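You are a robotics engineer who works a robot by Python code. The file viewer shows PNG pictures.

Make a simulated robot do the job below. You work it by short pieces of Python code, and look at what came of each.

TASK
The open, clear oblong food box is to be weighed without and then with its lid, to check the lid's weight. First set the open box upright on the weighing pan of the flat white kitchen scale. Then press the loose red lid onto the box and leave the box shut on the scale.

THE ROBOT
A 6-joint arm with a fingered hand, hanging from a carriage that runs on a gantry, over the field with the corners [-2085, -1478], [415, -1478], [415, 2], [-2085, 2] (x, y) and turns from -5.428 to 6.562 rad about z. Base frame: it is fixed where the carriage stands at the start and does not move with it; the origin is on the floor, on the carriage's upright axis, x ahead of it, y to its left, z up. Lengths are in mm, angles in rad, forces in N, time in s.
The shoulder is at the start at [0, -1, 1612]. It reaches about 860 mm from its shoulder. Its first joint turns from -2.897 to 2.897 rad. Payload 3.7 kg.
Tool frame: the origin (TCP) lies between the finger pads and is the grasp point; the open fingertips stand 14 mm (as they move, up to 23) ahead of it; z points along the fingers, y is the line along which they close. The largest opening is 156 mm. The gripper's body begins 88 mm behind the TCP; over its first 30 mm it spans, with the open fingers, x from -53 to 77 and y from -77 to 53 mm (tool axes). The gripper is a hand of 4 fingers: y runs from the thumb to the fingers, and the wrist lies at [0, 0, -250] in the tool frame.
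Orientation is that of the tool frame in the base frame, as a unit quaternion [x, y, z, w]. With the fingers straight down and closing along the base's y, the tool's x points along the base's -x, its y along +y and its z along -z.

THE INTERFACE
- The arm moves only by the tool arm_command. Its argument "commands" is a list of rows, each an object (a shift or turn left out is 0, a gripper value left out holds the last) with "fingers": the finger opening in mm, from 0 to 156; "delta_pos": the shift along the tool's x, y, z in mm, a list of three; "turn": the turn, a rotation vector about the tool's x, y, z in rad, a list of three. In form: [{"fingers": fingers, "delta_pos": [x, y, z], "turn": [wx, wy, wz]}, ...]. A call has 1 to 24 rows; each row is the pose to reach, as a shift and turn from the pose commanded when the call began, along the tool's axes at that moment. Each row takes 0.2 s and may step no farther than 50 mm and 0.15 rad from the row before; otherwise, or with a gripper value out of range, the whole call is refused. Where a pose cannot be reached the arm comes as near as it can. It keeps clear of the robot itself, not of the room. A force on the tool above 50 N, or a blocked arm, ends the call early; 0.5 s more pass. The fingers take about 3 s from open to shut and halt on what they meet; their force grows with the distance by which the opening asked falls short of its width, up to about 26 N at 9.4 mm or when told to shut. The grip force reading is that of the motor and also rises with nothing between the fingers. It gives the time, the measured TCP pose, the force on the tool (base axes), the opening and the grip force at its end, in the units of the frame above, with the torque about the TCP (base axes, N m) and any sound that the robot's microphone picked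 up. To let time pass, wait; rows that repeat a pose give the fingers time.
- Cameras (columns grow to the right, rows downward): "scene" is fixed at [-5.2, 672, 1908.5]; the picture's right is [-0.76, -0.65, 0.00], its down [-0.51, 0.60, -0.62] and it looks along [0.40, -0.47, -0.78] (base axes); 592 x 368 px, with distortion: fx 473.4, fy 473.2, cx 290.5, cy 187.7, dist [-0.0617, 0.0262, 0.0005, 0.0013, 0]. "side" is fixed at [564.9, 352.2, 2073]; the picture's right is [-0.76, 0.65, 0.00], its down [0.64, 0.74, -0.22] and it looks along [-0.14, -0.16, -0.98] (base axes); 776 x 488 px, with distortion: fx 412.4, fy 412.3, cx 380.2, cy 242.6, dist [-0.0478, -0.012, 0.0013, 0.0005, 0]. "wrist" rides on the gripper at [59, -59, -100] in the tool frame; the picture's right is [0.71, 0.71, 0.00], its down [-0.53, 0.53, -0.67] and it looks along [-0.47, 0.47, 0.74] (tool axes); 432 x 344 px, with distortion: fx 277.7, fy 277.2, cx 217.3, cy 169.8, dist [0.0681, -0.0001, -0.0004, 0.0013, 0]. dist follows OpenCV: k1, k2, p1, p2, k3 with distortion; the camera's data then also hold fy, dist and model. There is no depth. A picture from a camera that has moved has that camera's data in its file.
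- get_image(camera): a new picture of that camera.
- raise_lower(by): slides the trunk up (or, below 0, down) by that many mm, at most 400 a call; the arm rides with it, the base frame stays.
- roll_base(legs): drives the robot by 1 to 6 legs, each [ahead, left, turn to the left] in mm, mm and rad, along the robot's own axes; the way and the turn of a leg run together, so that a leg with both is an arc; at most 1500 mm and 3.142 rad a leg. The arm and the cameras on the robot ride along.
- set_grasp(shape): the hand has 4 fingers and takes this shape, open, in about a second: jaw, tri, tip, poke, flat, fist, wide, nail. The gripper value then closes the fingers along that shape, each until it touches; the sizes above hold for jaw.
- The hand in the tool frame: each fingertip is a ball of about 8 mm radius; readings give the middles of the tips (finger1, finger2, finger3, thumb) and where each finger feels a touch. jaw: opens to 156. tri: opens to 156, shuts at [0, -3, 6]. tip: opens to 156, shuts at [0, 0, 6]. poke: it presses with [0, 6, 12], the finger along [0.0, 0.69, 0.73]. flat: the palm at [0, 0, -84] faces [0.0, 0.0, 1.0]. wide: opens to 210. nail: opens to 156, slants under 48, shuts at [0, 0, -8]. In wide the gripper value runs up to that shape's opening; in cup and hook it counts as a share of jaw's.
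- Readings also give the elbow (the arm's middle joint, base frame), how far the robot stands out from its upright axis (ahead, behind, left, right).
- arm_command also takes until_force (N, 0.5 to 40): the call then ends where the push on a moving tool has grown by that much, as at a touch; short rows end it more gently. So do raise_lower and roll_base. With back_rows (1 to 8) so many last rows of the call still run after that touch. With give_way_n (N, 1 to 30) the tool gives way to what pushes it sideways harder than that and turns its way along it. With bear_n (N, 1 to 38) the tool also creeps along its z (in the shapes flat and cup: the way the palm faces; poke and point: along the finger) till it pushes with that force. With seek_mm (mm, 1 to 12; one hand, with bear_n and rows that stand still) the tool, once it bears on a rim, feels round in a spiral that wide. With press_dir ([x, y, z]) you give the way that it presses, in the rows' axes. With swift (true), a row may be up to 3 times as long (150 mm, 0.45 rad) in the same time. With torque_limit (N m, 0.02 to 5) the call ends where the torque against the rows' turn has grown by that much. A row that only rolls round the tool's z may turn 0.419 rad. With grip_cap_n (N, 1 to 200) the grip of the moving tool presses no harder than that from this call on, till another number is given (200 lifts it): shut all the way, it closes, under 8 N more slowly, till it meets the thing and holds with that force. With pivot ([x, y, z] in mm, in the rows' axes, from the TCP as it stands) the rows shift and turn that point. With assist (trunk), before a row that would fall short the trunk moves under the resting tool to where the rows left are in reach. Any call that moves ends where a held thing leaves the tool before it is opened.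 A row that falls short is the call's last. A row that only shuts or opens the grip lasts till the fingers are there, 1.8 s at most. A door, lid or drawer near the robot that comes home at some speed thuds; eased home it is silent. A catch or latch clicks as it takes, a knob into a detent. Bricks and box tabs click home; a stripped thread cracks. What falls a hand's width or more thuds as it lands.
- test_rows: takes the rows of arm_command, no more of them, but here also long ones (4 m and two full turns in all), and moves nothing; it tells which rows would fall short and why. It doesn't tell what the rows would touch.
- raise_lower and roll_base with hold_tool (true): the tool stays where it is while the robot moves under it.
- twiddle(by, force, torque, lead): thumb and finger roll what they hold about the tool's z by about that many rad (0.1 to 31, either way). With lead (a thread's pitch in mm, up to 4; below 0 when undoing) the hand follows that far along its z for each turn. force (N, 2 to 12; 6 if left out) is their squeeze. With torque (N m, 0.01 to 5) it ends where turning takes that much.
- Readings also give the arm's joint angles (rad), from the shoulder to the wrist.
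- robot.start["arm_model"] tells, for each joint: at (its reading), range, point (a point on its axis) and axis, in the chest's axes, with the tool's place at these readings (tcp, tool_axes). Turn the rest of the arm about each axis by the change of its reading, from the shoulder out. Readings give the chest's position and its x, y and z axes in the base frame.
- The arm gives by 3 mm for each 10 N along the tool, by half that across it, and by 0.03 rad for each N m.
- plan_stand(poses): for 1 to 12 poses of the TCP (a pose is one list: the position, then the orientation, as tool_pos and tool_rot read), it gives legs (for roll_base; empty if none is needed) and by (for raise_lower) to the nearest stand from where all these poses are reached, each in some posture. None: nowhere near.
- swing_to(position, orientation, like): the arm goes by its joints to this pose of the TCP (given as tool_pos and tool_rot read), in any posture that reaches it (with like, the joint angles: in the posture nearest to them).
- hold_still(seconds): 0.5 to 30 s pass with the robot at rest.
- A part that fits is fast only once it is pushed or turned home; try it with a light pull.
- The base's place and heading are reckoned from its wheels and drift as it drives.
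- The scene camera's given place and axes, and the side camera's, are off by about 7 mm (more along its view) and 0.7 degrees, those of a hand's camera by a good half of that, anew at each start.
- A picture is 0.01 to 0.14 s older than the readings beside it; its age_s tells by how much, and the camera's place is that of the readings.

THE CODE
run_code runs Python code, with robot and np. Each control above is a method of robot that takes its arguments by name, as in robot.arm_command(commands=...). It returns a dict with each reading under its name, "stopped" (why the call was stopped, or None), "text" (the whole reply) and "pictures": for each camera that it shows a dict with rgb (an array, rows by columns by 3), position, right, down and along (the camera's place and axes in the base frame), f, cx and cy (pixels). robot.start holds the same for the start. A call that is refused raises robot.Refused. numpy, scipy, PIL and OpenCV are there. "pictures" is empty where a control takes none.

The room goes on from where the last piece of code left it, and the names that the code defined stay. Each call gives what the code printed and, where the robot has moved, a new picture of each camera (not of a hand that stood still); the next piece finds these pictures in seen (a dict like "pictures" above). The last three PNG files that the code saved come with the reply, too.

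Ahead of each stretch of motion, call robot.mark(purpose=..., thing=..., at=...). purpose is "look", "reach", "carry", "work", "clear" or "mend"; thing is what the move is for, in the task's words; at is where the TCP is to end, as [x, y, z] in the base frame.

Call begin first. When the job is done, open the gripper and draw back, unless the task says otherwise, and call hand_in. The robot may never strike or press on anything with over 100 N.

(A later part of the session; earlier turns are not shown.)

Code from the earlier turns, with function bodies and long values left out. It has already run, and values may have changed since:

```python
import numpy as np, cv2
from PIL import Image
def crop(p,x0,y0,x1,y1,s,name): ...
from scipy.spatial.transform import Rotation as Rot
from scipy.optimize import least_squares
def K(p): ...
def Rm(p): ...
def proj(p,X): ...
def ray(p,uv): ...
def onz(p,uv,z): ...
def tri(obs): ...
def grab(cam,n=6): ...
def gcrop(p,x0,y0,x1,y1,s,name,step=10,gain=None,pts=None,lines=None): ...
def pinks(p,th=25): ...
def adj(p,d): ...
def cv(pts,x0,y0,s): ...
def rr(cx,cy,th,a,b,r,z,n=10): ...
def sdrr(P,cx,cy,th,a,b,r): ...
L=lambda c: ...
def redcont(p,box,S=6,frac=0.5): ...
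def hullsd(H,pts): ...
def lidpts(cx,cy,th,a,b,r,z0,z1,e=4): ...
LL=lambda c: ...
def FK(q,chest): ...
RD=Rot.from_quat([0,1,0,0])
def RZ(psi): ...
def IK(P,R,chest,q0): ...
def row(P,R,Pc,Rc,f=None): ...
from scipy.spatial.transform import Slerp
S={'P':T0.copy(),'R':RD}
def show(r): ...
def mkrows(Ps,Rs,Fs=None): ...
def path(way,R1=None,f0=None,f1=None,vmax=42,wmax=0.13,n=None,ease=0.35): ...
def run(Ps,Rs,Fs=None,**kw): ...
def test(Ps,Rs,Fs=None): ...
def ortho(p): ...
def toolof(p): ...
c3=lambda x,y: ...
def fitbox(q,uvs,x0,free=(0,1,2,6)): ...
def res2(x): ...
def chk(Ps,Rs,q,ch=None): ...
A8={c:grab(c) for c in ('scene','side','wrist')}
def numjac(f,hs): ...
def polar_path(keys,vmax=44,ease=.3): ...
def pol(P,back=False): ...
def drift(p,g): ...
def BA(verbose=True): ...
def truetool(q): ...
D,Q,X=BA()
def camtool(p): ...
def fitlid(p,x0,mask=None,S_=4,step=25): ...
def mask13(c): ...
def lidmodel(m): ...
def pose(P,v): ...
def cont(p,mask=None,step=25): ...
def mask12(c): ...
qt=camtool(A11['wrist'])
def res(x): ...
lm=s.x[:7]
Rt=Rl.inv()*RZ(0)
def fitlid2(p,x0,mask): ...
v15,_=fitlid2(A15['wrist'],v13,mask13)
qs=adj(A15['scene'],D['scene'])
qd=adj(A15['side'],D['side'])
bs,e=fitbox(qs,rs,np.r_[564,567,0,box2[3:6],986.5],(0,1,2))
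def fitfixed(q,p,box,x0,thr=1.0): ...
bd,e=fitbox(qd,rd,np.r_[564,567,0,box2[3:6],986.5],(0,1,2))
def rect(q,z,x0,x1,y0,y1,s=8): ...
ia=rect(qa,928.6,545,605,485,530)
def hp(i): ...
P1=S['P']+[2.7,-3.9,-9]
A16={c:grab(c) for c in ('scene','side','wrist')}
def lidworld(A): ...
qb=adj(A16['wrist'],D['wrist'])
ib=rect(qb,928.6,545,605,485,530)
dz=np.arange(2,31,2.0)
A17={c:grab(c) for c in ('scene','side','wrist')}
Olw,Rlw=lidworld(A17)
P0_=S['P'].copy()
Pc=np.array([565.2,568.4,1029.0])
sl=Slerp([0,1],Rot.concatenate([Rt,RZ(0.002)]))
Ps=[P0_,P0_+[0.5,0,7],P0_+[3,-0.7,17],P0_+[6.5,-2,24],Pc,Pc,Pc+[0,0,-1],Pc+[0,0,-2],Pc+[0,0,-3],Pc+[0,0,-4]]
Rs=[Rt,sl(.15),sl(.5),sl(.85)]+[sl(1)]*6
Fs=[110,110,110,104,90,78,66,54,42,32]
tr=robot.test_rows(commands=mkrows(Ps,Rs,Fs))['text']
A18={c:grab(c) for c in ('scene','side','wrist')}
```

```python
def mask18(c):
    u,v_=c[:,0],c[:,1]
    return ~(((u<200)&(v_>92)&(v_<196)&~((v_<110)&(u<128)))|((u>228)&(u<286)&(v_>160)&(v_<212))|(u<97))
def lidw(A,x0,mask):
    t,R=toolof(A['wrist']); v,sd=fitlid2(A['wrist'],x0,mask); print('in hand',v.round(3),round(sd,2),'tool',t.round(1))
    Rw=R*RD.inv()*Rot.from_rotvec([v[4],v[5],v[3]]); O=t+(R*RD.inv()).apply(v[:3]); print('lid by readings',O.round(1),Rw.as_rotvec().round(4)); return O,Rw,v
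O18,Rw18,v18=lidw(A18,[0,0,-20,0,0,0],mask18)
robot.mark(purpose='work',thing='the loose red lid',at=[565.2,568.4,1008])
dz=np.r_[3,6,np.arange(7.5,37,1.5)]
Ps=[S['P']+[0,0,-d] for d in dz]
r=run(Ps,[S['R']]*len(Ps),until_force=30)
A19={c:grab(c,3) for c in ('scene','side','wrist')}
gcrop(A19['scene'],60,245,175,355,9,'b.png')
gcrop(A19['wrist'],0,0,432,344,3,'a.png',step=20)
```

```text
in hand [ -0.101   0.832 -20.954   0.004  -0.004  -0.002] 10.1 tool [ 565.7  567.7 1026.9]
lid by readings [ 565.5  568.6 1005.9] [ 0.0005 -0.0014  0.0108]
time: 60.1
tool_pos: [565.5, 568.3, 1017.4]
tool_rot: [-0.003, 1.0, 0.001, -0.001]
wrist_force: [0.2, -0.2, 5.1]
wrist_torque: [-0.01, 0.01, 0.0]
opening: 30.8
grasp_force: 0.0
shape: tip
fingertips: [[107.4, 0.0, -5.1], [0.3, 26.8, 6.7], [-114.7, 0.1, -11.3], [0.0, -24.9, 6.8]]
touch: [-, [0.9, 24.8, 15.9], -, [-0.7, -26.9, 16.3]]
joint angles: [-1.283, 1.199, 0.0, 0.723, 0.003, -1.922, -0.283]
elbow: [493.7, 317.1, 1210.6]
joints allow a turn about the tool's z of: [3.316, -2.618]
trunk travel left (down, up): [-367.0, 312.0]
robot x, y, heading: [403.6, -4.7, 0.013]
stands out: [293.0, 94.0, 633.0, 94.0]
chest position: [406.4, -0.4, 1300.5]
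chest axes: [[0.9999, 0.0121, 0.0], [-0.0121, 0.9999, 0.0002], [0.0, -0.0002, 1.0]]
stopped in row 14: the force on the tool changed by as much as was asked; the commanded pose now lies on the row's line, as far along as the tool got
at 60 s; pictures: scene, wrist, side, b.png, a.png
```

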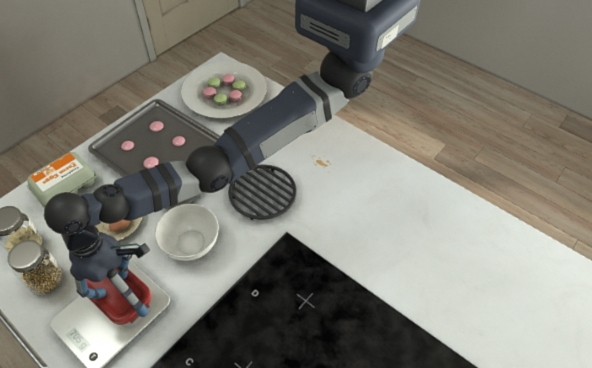

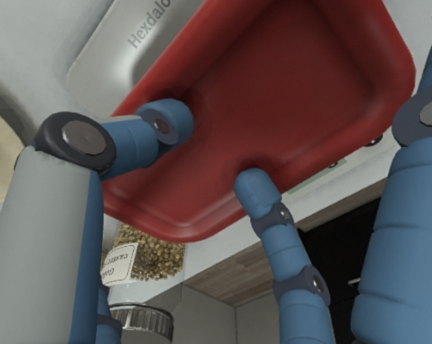

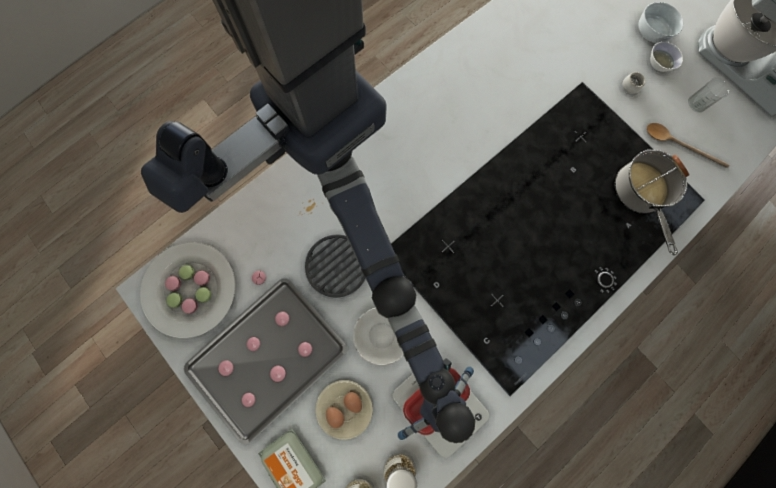

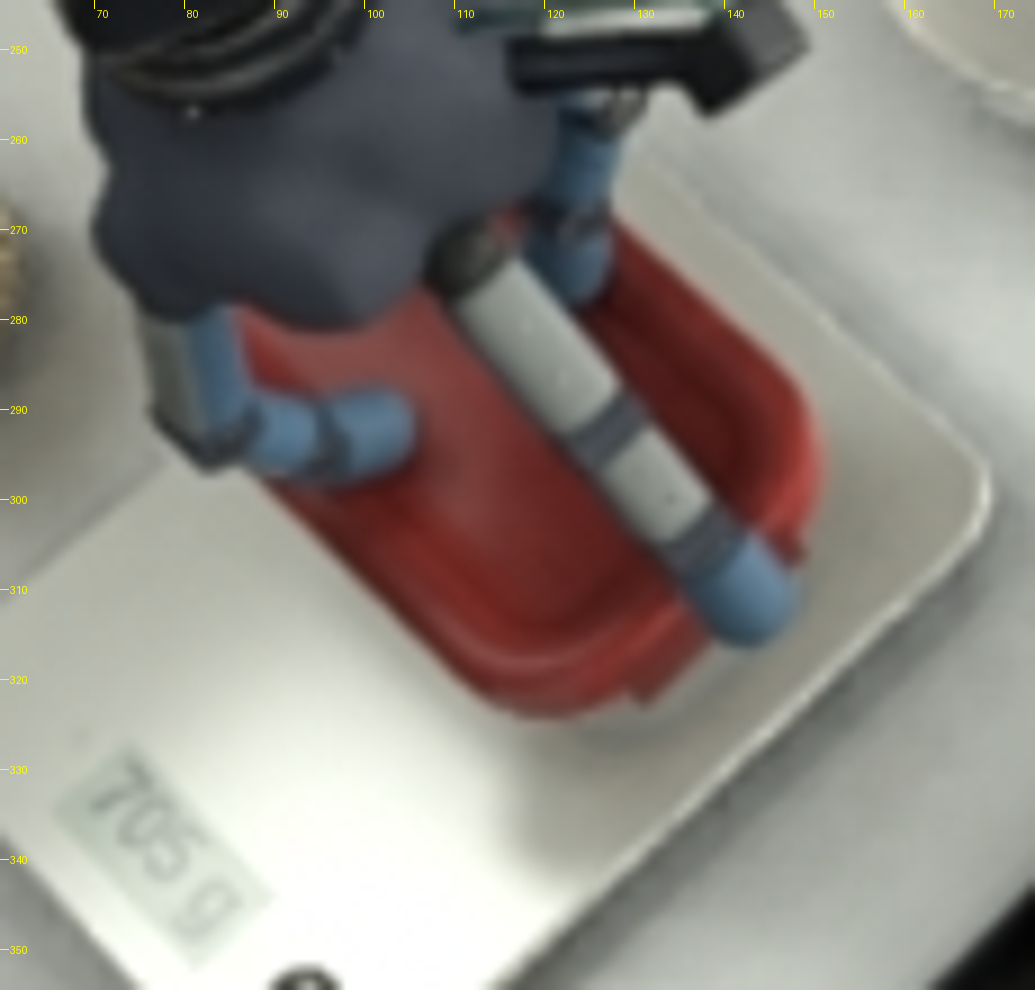

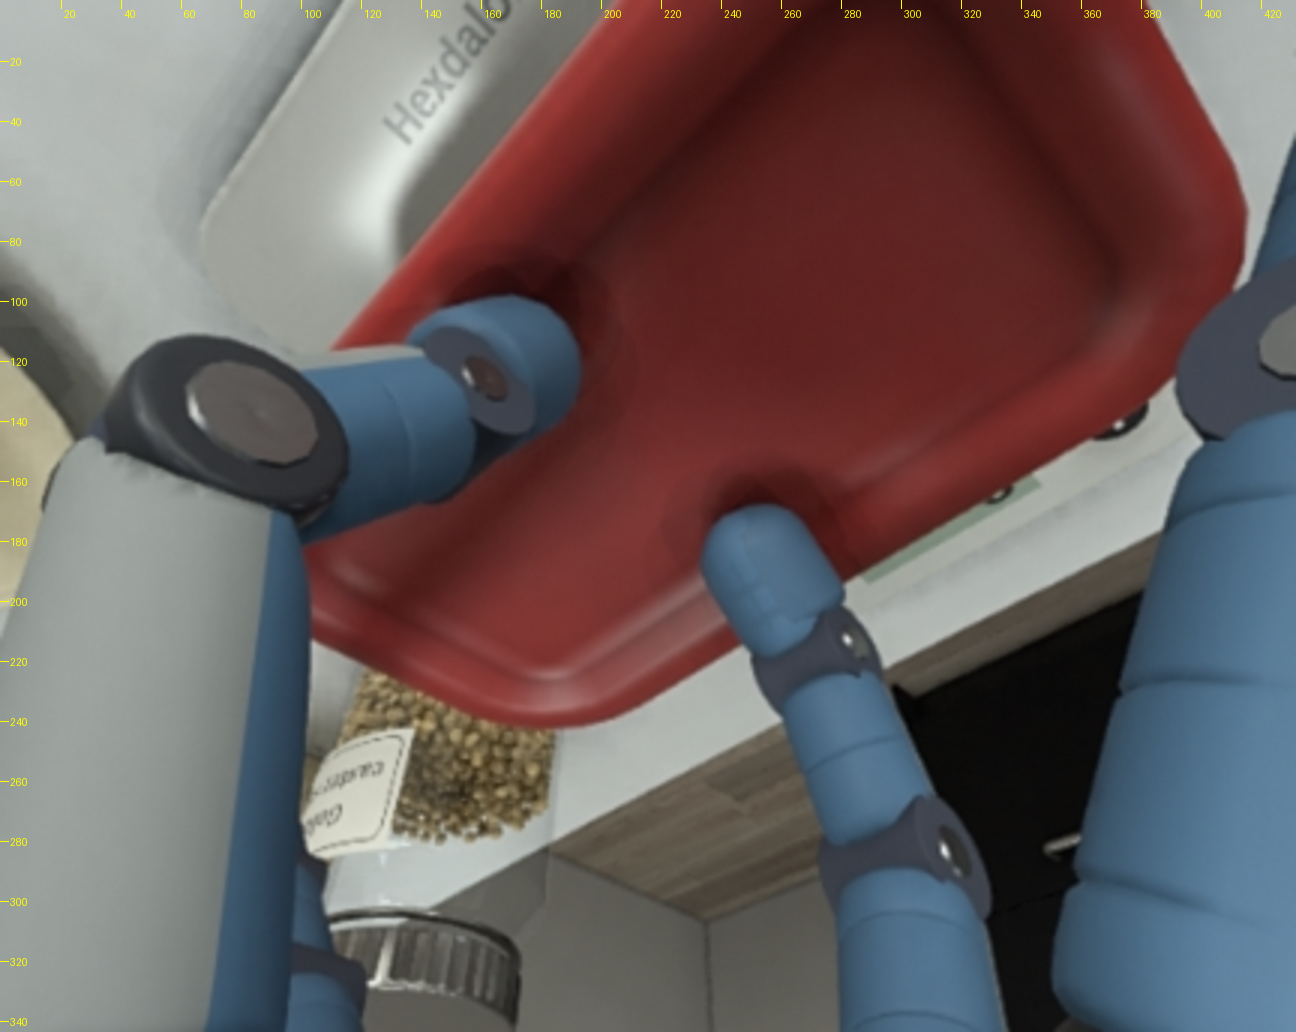

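```python
def mask19(c):
    u,v_=c[:,0],c[:,1]
    return ~(((u<203)&(v_>92)&(v_<212)&~((v_<112)&(u<130)))|((u>228)&(u<286)&(v_>160)&(v_<218))|(u<108)|((u>388)&(v_>84)))
def mask18b(c):
    u,v_=c[:,0],c[:,1]
    return ~(((u<203)&(v_>92)&(v_<198)&~((v_<110)&(u<128)))|((u>228)&(u<286)&(v_>160)&(v_<212))|(u<97)|((u>130)&(u<200)&(v_>80)&(v_<110)))
O18,Rw18,v18=lidw(A18,[0,0,-20,0,0,0],mask18b)
O19,Rw19,v19=lidw(A19,[0,0,-13,0,0,0],mask19)
PL=lidmodel(lm)
for nm,A in(('17',A17),('18',A18),('19',A19)):
    a_=fitfixed(qs,A['scene'],(62,262,156,335),np.array([564,567,1005.]))[0]; b_=fitfixed(qd,A['side'],(398,360,475,445),np.array([564,567,1005.]))[0]
    print(nm,'scene',a_.round(2),'side',b_.round(2))
print('box',bs[:3].round(2),bd[:3].round(2))
def side_by(As,cam,box,s,name):
    x0,y0,x1,y1=box
    Image.fromarray(np.hstack([np.array(Image.fromarray(A[cam]['rgb']).crop(box).resize(((x1-x0)*s,(y1-y0)*s),Image.BICUBIC)) for A in As])).save(name)
side_by([A18,A19],'scene',(100,280,160,335),11,'a.png')
side_by([A18,A19],'side',(395,360,480,445),8,'b.png')
ims=[rect(adj(A['wrist'],D['wrist']),928.6,545,605,485,530) for A in (A8,A18,A19)]
Image.fromarray(np.vstack(ims)).save('c.png')
```

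```text
in hand [ -0.101   0.832 -20.954   0.004  -0.004  -0.002] 10.1 tool [ 565.7  567.7 1026.9]
lid by readings [ 565.5  568.6 1005.9] [ 0.0005 -0.0014  0.0108]
in hand [ 2.933  2.848 -3.21   0.018 -0.218  0.012] 9.7 tool [ 566.9  567.4 1018.6]
lid by readings [ 569.8  570.3 1015.4] [-0.2164  0.0115  0.0209]
17 scene [563.8  565.64   0.71] side [563.8  566.91   0.51]
18 scene [562.97 565.7    0.47] side [564.55 566.21   0.22]
19 scene [562.78 566.9    0.44] side [565.25 567.59   0.25]
box [563.98 566.71  -0.03] [564.65 565.74  -0.  ]
at 60 s; pictures: a.png, b.png, c.png
```

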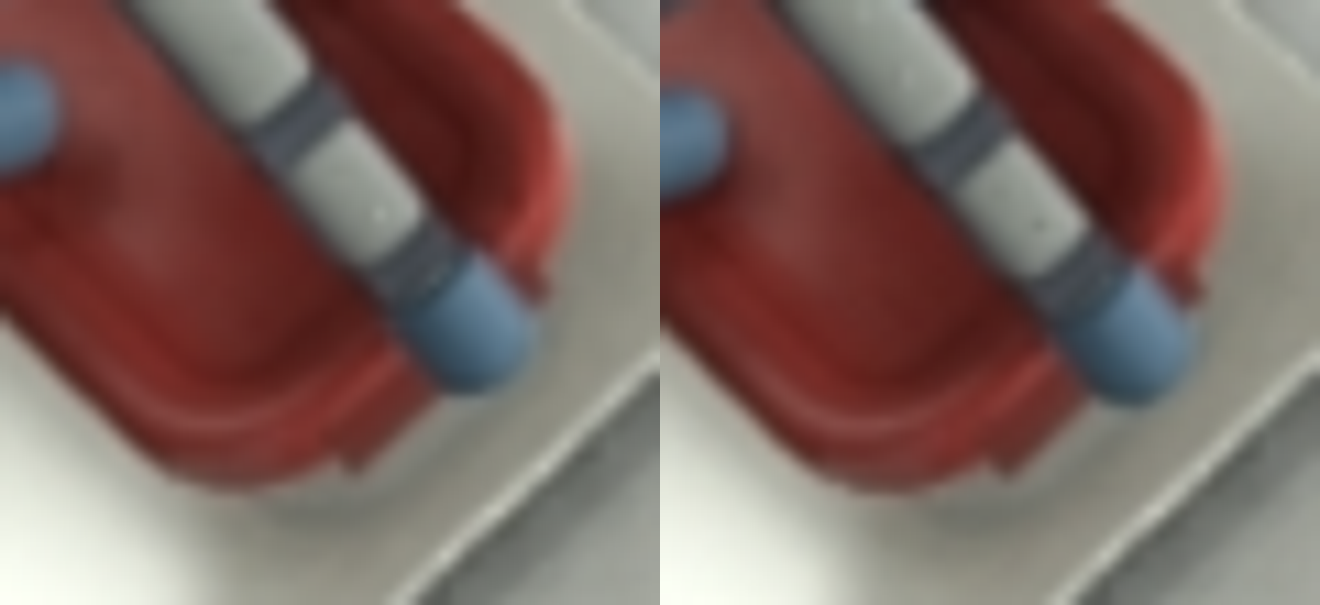

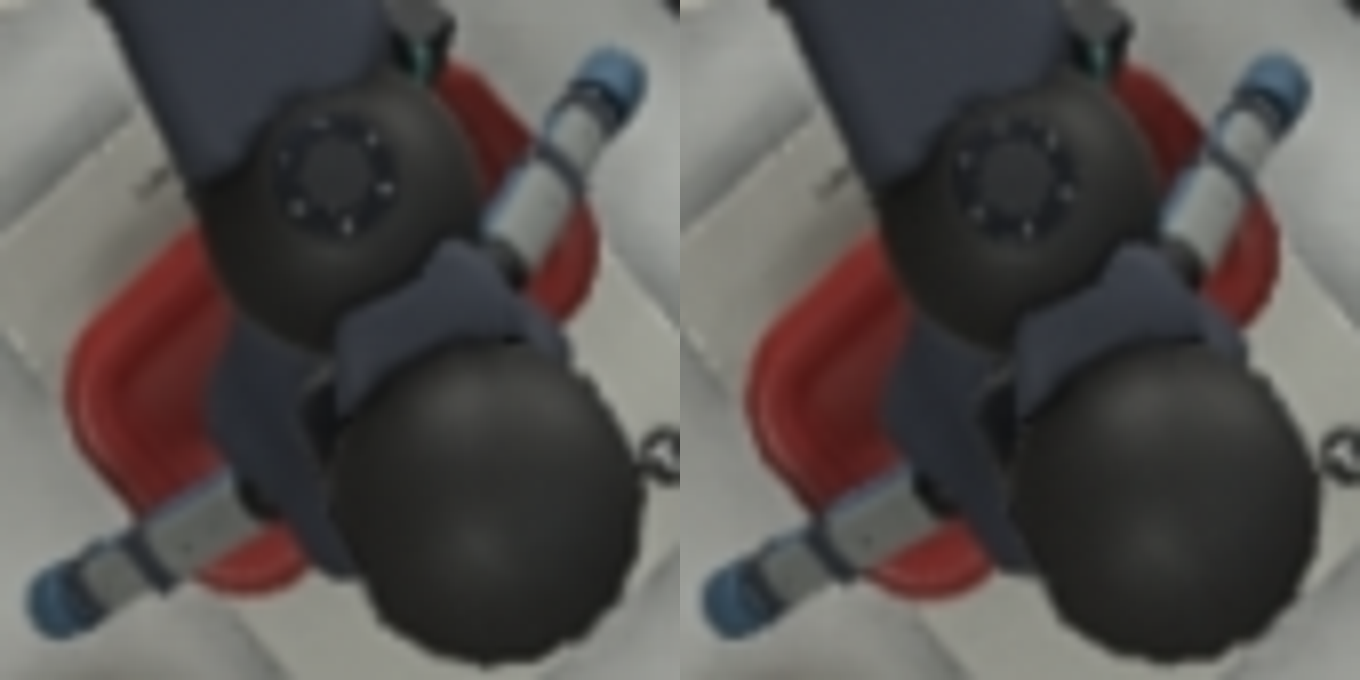

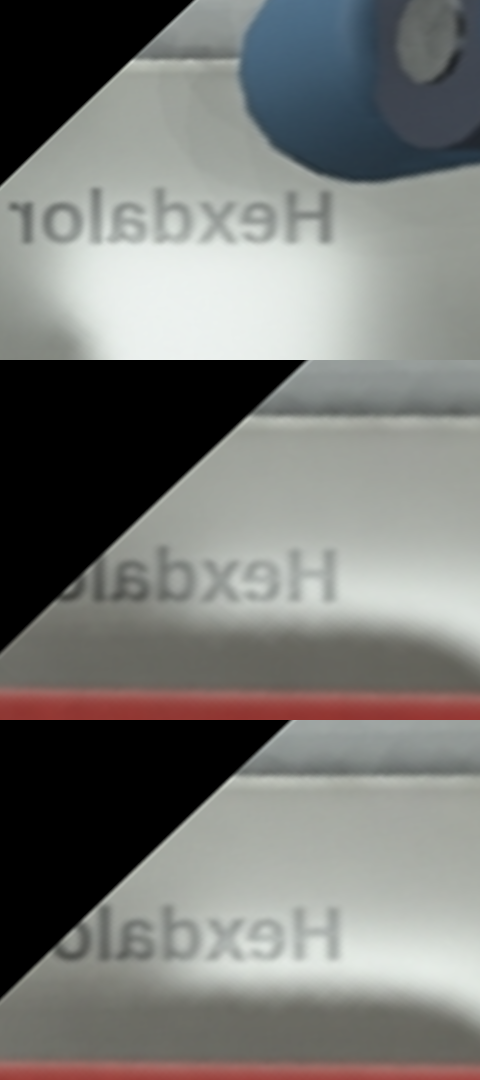

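```python
def fitlid3(p,x0):
    c=cont(p,None,step=12); P=lidmodel(lm); hs=[.1,.1,.1,.001,.001,.001]; x=np.array(x0,float)
    g=p['rgb'].astype(float); cen=proj(qt,[x[:3]])[0]; keep=[]
    for u,v_ in c:
        d=np.array([u,v_])-cen; d/=np.linalg.norm(d); o=np.clip(np.round(np.array([u,v_])+3*d).astype(int),0,[431,343]); px=g[o[1],o[0]]
        keep.append(px[2]-px[0]<12 and px.mean()>65 and px[0]-px[1]<25)
    c=c[np.array(keep)]
    for th in (8,4,2.5,2):
        k=c[np.abs(hullsd(proj(qt,pose(P,x)),c))<th]; f=lambda v:hullsd(proj(qt,pose(P,v)),k)
        s=least_squares(f,x,loss='cauchy',f_scale=.7,x_scale=hs,jac=numjac(f,hs)); x=s.x
    return x,np.std(s.fun),k
def lidw(A,x0,name=None):
    t,R=toolof(A['wrist']); v,sd,k=fitlid3(A['wrist'],x0); print('in hand',v.round(3),round(sd,2),len(k),'tool',t.round(1))
    Rw=R*RD.inv()*Rot.from_rotvec([v[4],v[5],v[3]]); O=t+(R*RD.inv()).apply(v[:3]); print('  lid by readings',O.round(1),Rw.as_rotvec().round(4))
    if name:
        H=cv2.convexHull(proj(qt,pose(lidmodel(lm),v)).astype(np.float32))[:,0,:]
        gcrop(A['wrist'],0,0,432,344,3,name,step=20,lines=[np.vstack([H,H[:1]])],pts=k)
    return O,Rw,v
O18,Rw18,v18=lidw(A18,[0,1,-21,0,0,0],'a.png')
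O19,Rw19,v19=lidw(A19,[0,2,-13,0,0,0],'b.png')
```

```text
in hand [  0.02    0.913 -20.959   0.007  -0.008   0.003] 0.3 132 tool [ 565.7  567.7 1026.9]
  lid by readings [ 565.7  568.7 1005.9] [-0.0028  0.0033  0.0143]
in hand [  0.539   2.226 -13.799   0.009  -0.005   0.002] 0.37 131 tool [ 566.9  567.4 1018.6]
  lid by readings [ 567.4  569.7 1004.8] [-0.0035  0.002   0.0118]
at 60 s; pictures: a.png, b.png
```

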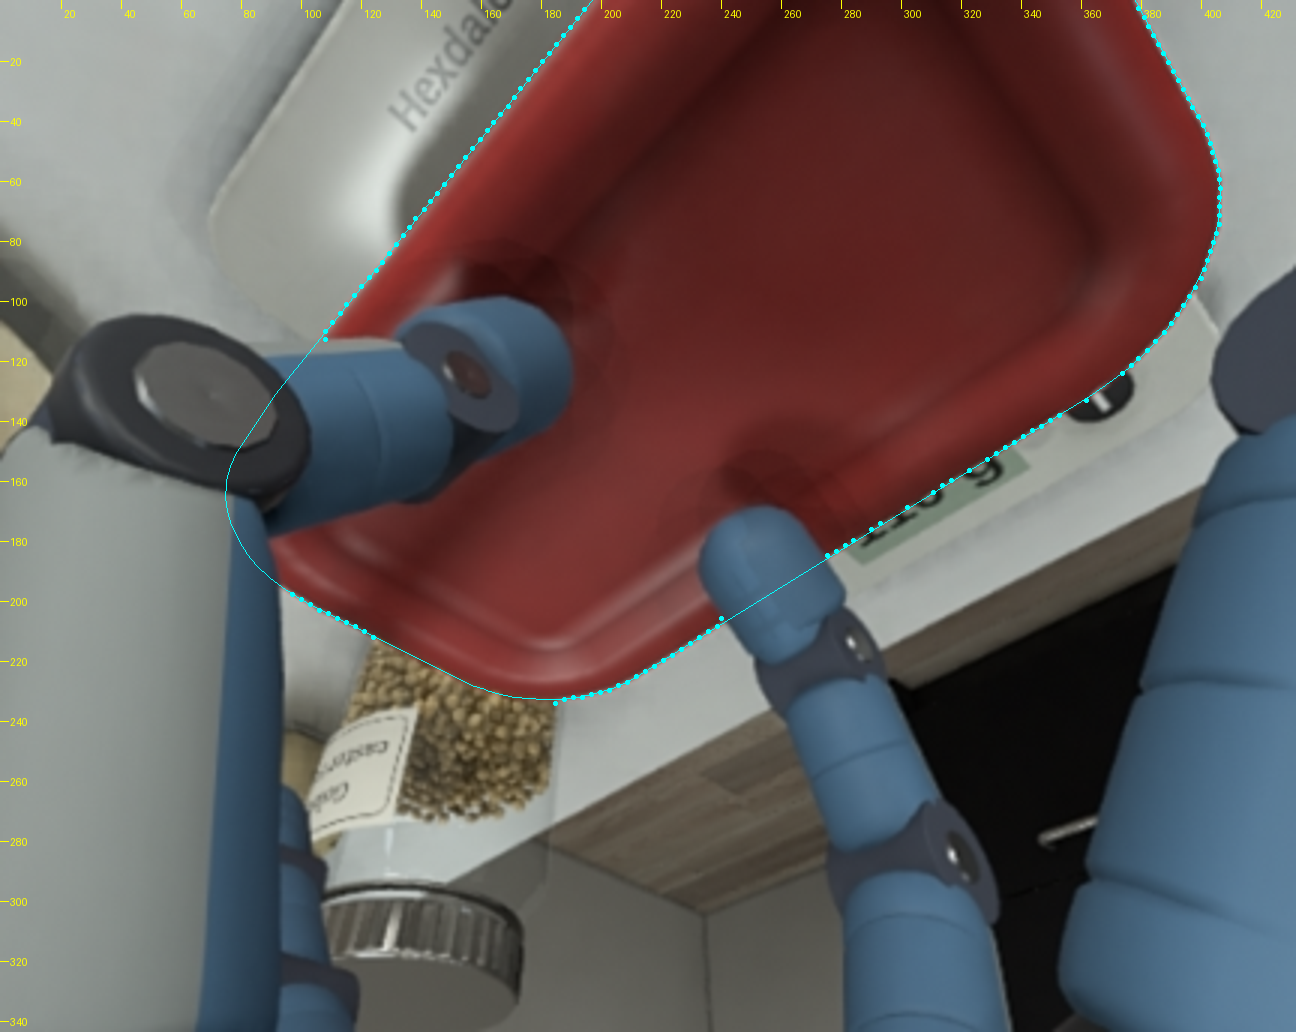

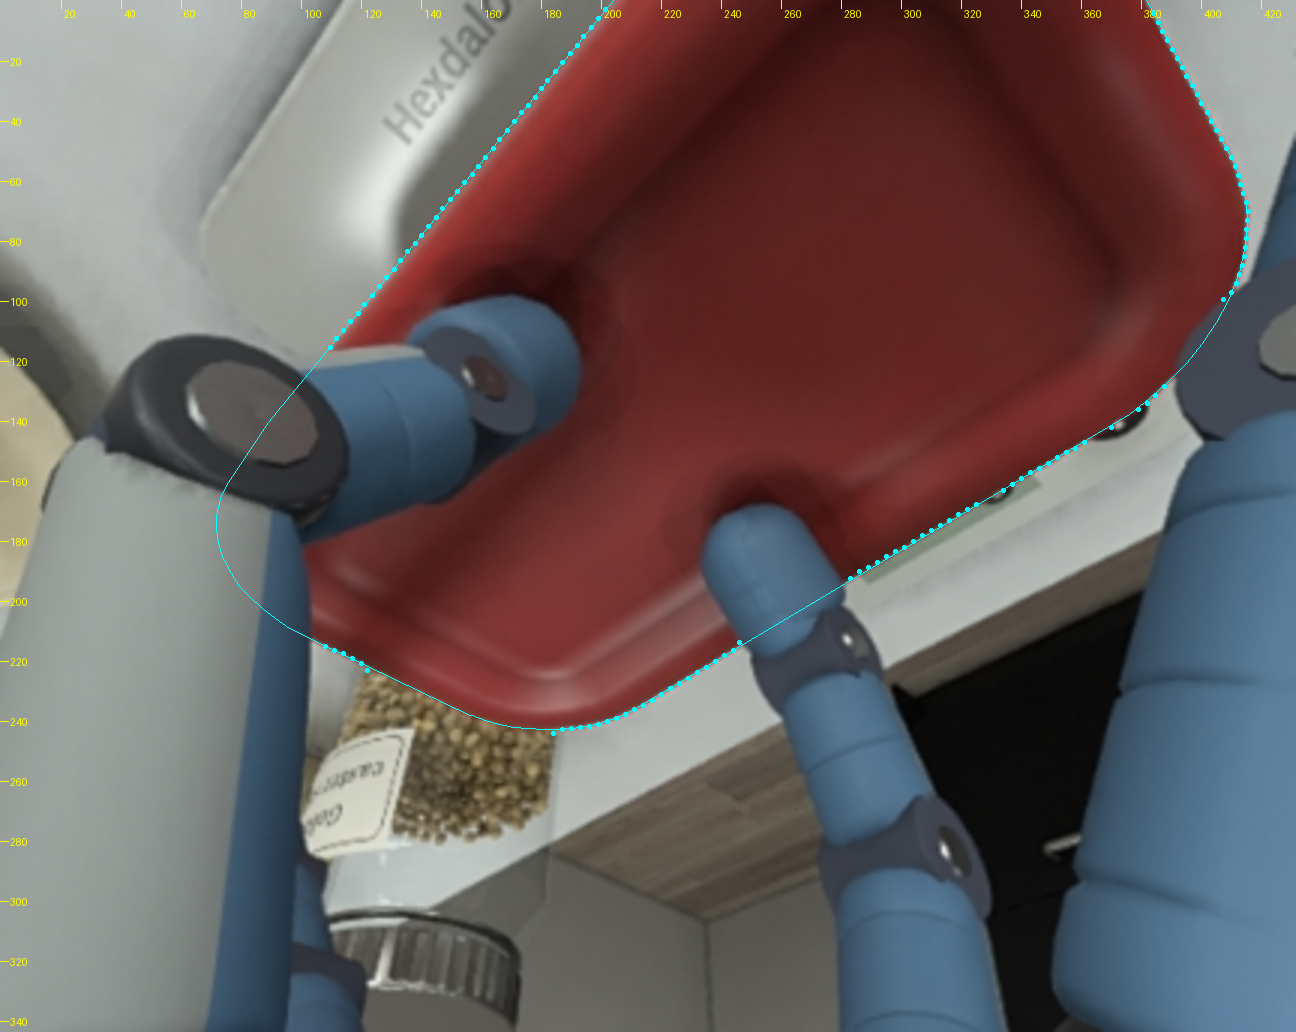

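```python
r=robot.arm_command(commands=[{'delta_pos':[0,0,0]}]*8,bear_n=36); show(r)
A20={c:grab(c,3) for c in ('scene','side','wrist')}
O20,Rw20,v20=lidw(A20,v19,'a.png')
for nm,A in(('19',A19),('20',A20)):
    a_=fitfixed(qs,A['scene'],(62,262,156,335),np.array([564,567,1005.]))[0]; b_=fitfixed(qd,A['side'],(398,360,475,445),np.array([564,567,1005.]))[0]
    print(nm,'scene',a_.round(2),'side',b_.round(2))
side_by([A19,A20],'scene',(60,270,160,355),7,'b.png')
```

```text
time: 62.2
tool_pos: [567.7, 570.9, 1009.0]
tool_rot: [0.001, 1.0, 0.004, 0.001]
wrist_force: [1.0, -4.9, 31.8]
mean force: [-1.01, -5.93, 26.48]
wrist_torque: [-0.3, -0.03, 0.0]
opening: 26.0
grasp_force: 0.7
shape: tip
fingertips: [[106.2, 0.2, -3.9], [-0.7, 10.3, -0.2], [-106.5, -0.9, -4.5], [-0.9, -13.0, -1.1]]
touch: [-, [-1.6, 6.3, 7.6], -, [0.5, -12.8, 5.3]]
joint angles: [-1.281, 1.187, 0.0, 0.709, -0.003, -1.888, -0.276]
elbow: [493.9, 314.5, 1204.6]
joints allow a turn about the tool's z of: [3.316, -2.618]
trunk travel left (down, up): [-367.0, 312.0]
robot x, y, heading: [403.6, -4.8, 0.013]
stands out: [291.0, 94.0, 631.0, 94.0]
chest position: [405.7, 1.1, 1300.8]
chest axes: [[0.9999, 0.0121, 0.0006], [-0.0121, 0.9999, 0.0014], [-0.0005, -0.0014, 1.0]]
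in hand [ 0.712 16.005 -3.459  0.094 -0.438  0.038] 0.85 53 tool [ 568.1  571.5 1008.6]
  lid by readings [ 568.8  587.5 1005.4] [-0.4279  0.0314  0.0952]
19 scene [562.78 566.9    0.44] side [565.25 567.59   0.25]
20 scene [711.77 610.09  61.35] side [566.49 583.62   0.13]
at 63 s; pictures: scene, wrist, side, a.png, b.png
```

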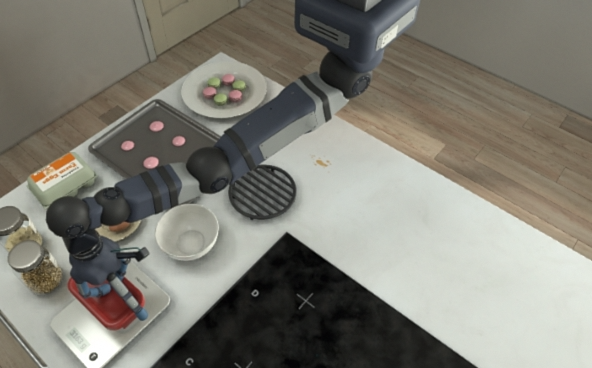

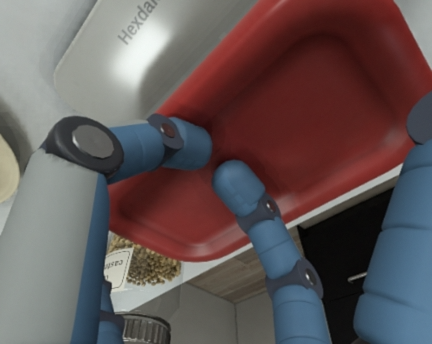

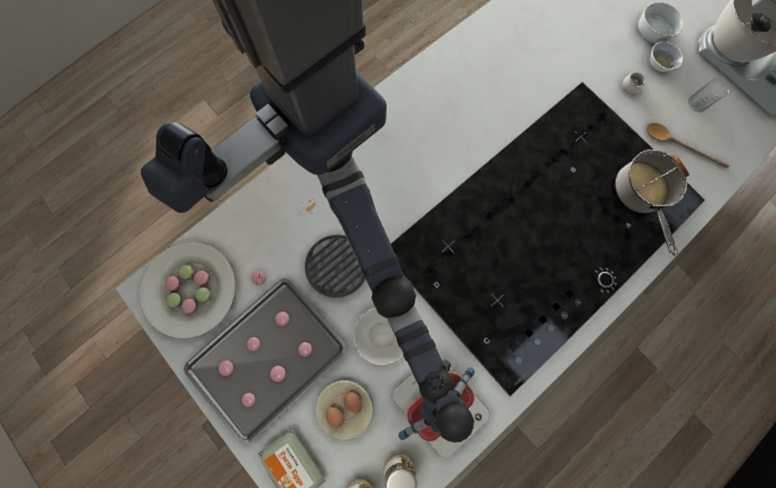

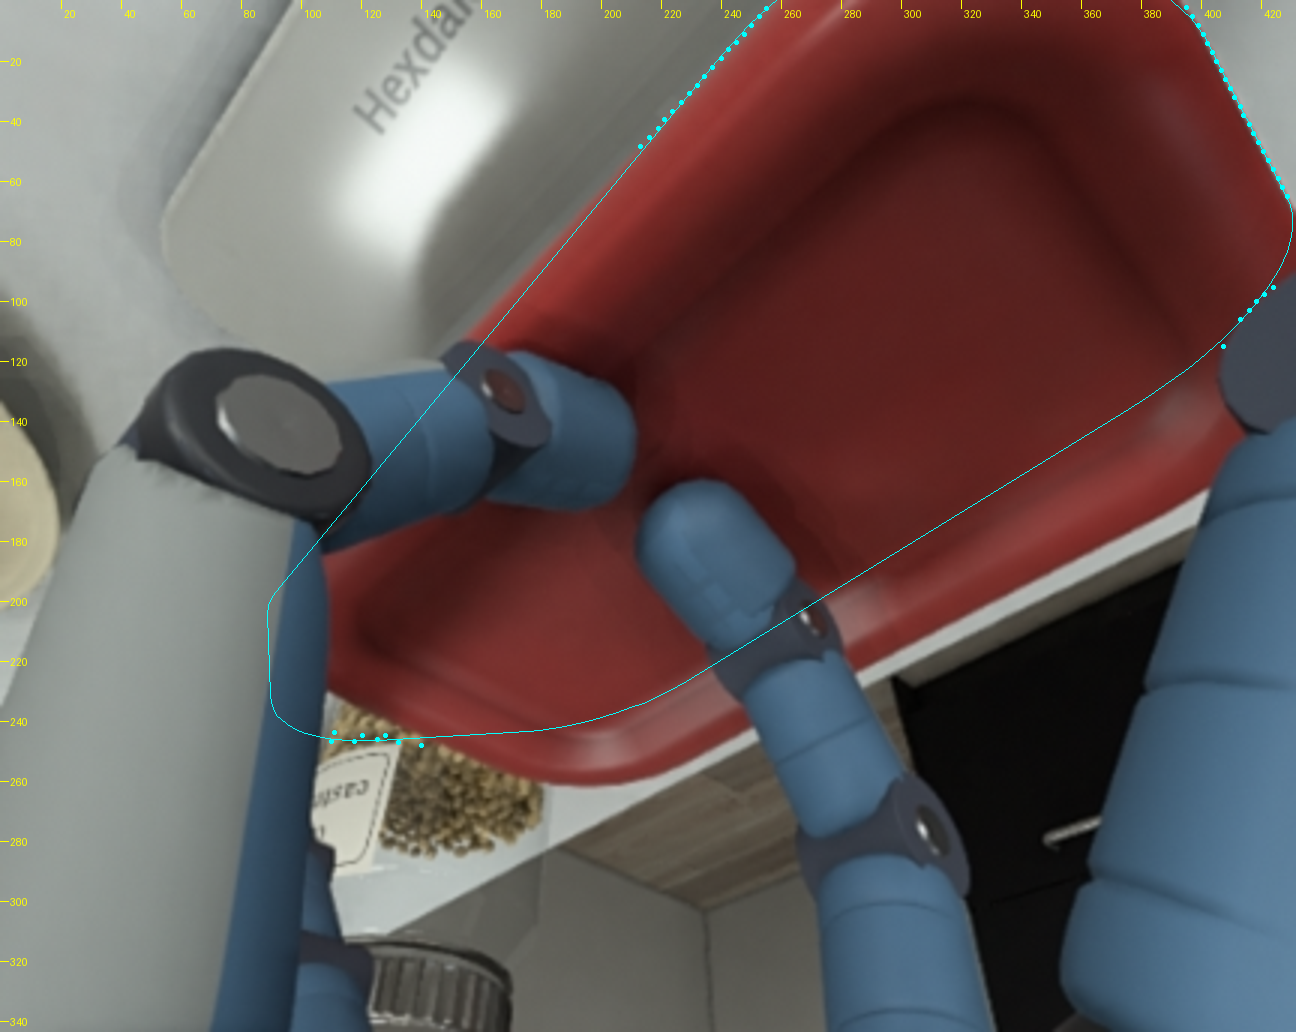

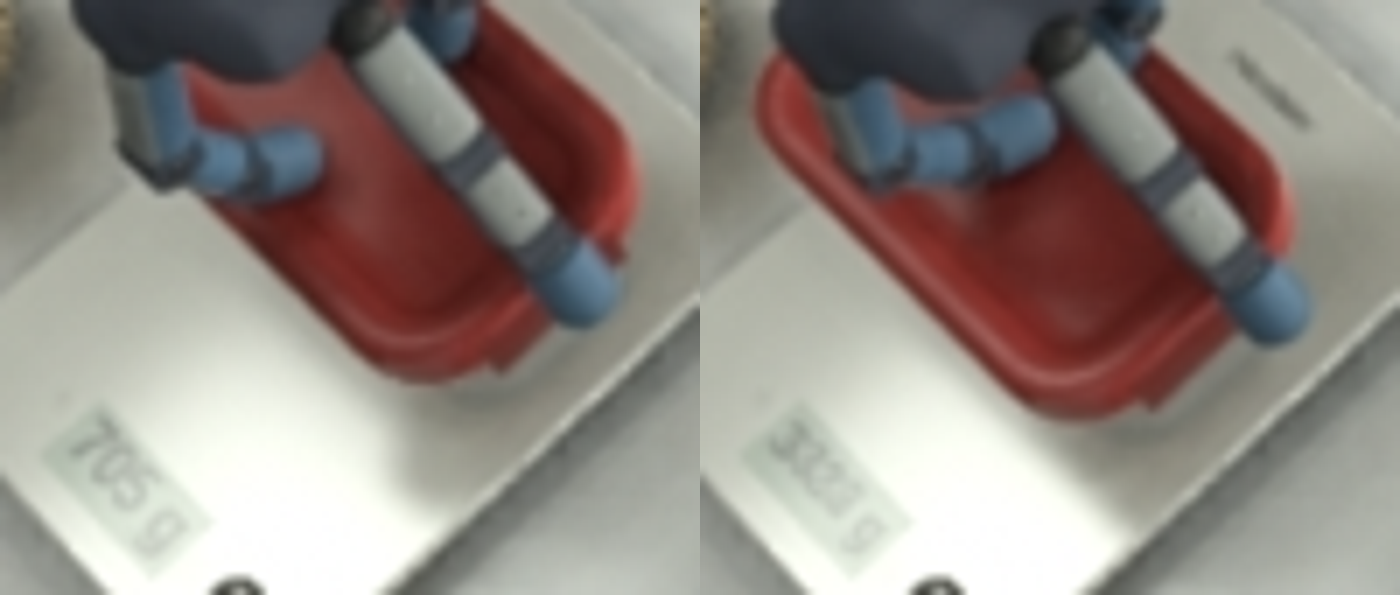

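```python
for x0 in ([0,15,-5,0,0,0],[0,17,-5,0,-.1,0]):
    O20,Rw20,v20=lidw(A20,x0,'a.png')
PL=Rw20.apply(lidmodel(lm))
print(fitfixed(qs,A20['scene'],(58,262,156,340),O20-[2,2,0])[0].round(2), fitfixed(qd,A20['side'],(398,360,480,450),O20-[2,2,0])[0].round(2))
gcrop(A20['scene'],60,262,165,350,11,'b.png',gain=(40,240))
gcrop(A20['wrist'],100,0,290,130,6,'c.png',gain=(60,160))
```

```text
in hand [ 1.118 14.703 -0.121  0.019 -0.081  0.019] 0.47 135 tool [ 568.1  571.5 1008.6]
  lid by readings [ 569.2  586.2 1008.7] [-0.0709  0.0129  0.022 ]
in hand [ 1.228 14.649  0.265  0.02  -0.088  0.019] 0.44 135 tool [ 568.1  571.5 1008.6]
  lid by readings [ 569.3  586.1 1009.1] [-0.078   0.0135  0.0226]
[563.13 585.43   0.24] [567.2  584.82   0.45]
at 63 s; pictures: a.png, b.png, c.png
```

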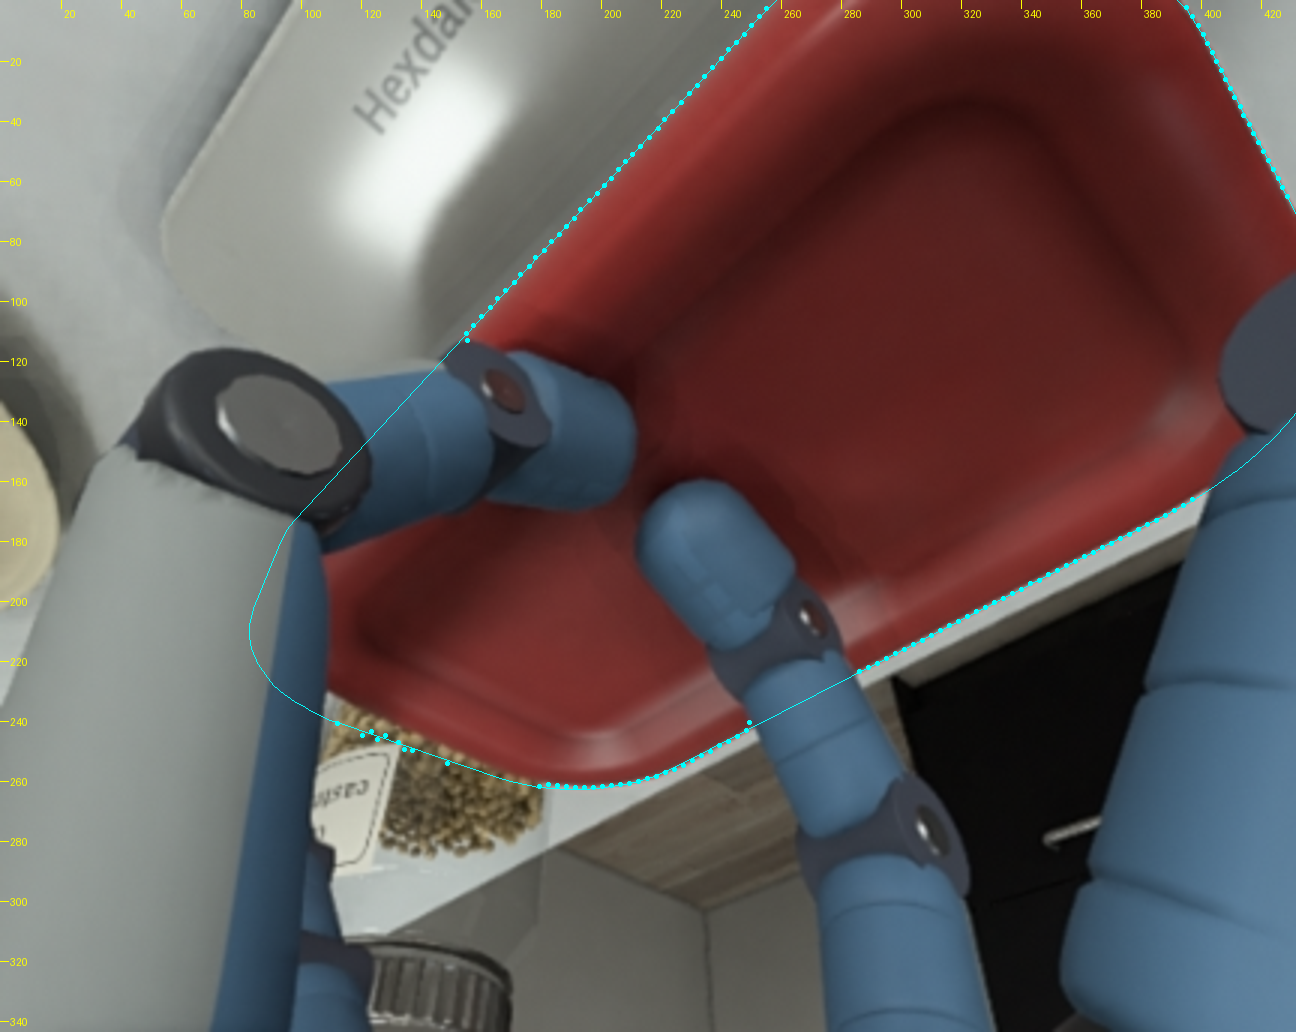

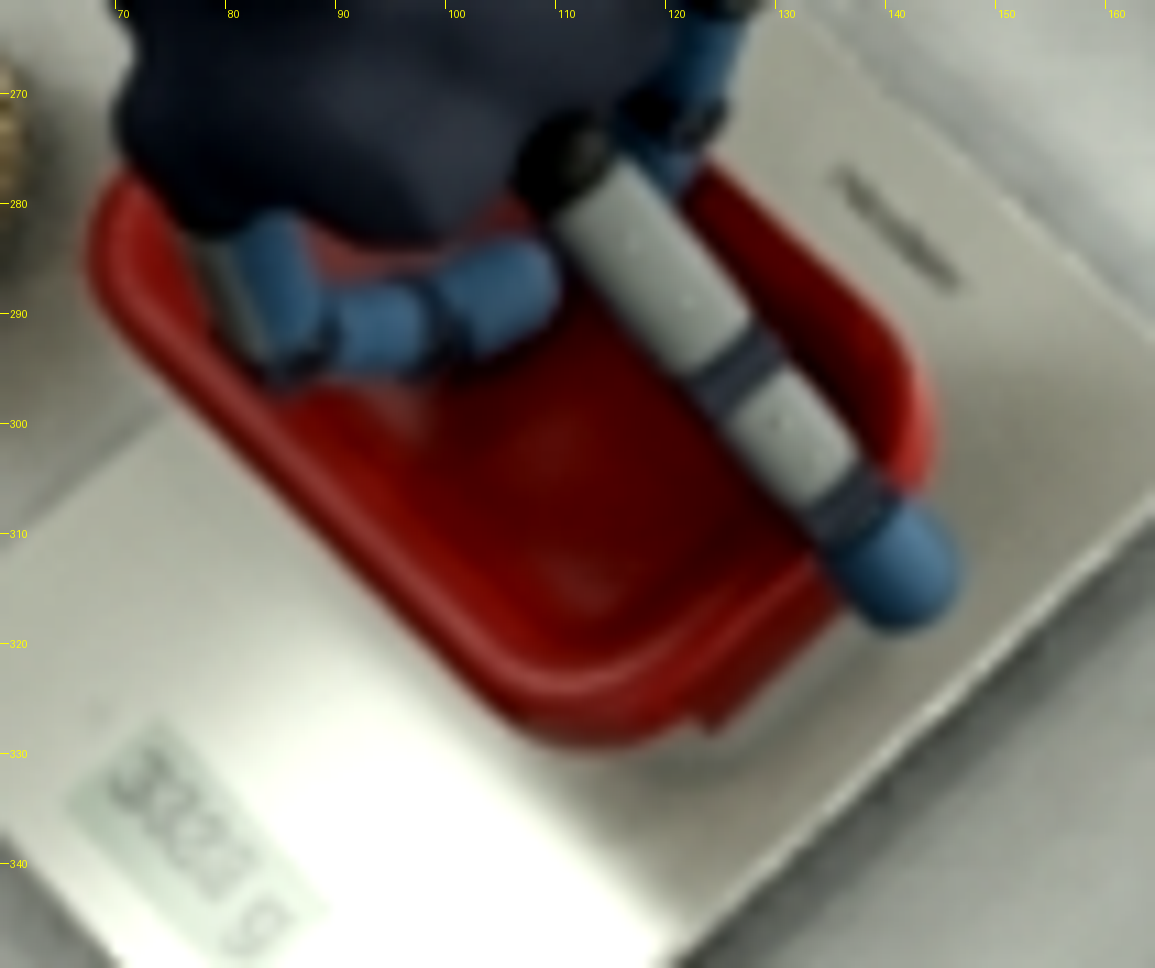

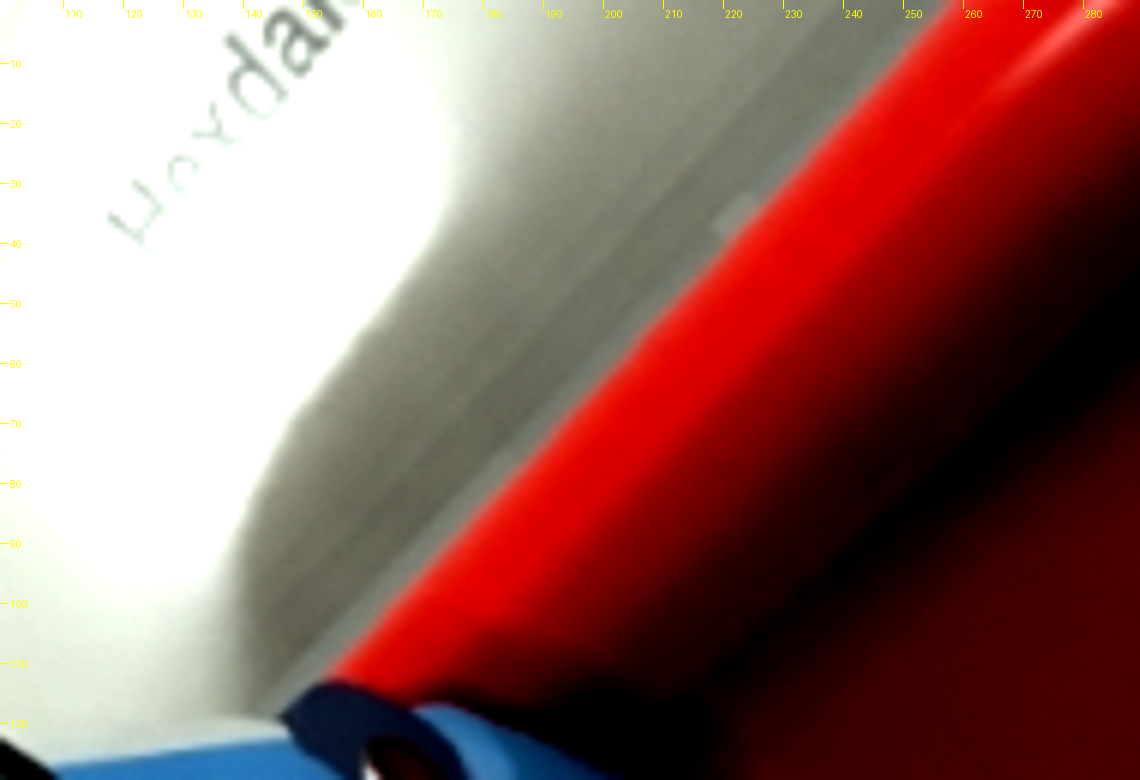

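```python
def cont_w(p,thr=48):
    a=p['rgb'].astype(np.float32); m=a[...,0]-np.maximum(a[...,1],a[...,2])*1.0-1.0*np.maximum(a[...,1]-a[...,2],0)
    m=cv2.resize(m,None,fx=4,fy=4,interpolation=cv2.INTER_CUBIC); th=.42*np.median(m[m>30])
    cs,_=cv2.findContours((m>th).astype(np.uint8),cv2.RETR_EXTERNAL,cv2.CHAIN_APPROX_NONE)
    c=np.vstack([k[:,0,:] for k in cs if len(k)>300]).astype(float)[::12]; c=(c+.5)/4-.5
    return c[(c[:,1]>2)&(c[:,0]<429)&(c[:,0]>2)]
def fit4(p,x0,free=range(6),name=None):
    c=cont_w(p); P=lidmodel(lm); x=np.array(x0,float); free=list(free); hs=np.array([.1,.1,.1,.001,.001,.001])[free]
    g=p['rgb'].astype(float); cen=proj(qt,[x[:3]])[0]; keep=[]
    for u,v_ in c:
        d=np.array([u,v_])-cen; d/=np.linalg.norm(d); o=np.clip(np.round(np.array([u,v_])+3*d).astype(int),0,[431,343]); px=g[o[1],o[0]]
        keep.append(px[2]-px[0]<12 and px.mean()>55 and px[0]-2*px[1]+px[2]<12)
    c=c[np.array(keep)]
    def full(v): y=x.copy(); y[free]=v; return y
    for th in (10,5,3,2.5):
        k=c[np.abs(hullsd(proj(qt,pose(P,x)),c))<th]; f=lambda v:hullsd(proj(qt,pose(P,full(v))),k)
        s=least_squares(f,x[free],loss='cauchy',f_scale=.7,x_scale=hs,jac=numjac(f,hs)); x=full(s.x)
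    if name:
        H=cv2.convexHull(proj(qt,pose(P,x)).astype(np.float32))[:,0,:]
        gcrop(p,0,0,432,344,3,name,step=20,lines=[np.vstack([H,H[:1]])],pts=k)
    return x.round(3),round(float(np.std(s.fun)),2),len(k)
print(fit4(A19['wrist'],v19))
print(fit4(A20['wrist'],[1,16,-4,0.01,0,0],name='a.png'))
print(fit4(A20['wrist'],[1,16,-4,0.01,0,0],free=(0,1,2,3)))
```

```text
(array([  0.462,   2.385, -14.048,   0.007,  -0.006,   0.   ]), 0.37, 151)
(array([ 0.098, 15.075, -3.577,  0.01 , -0.018,  0.007]), 0.32, 149)
(array([-0.183, 14.928, -4.259,  0.003,  0.   ,  0.   ]), 0.42, 149)
at 63 s; pictures: a.png
```

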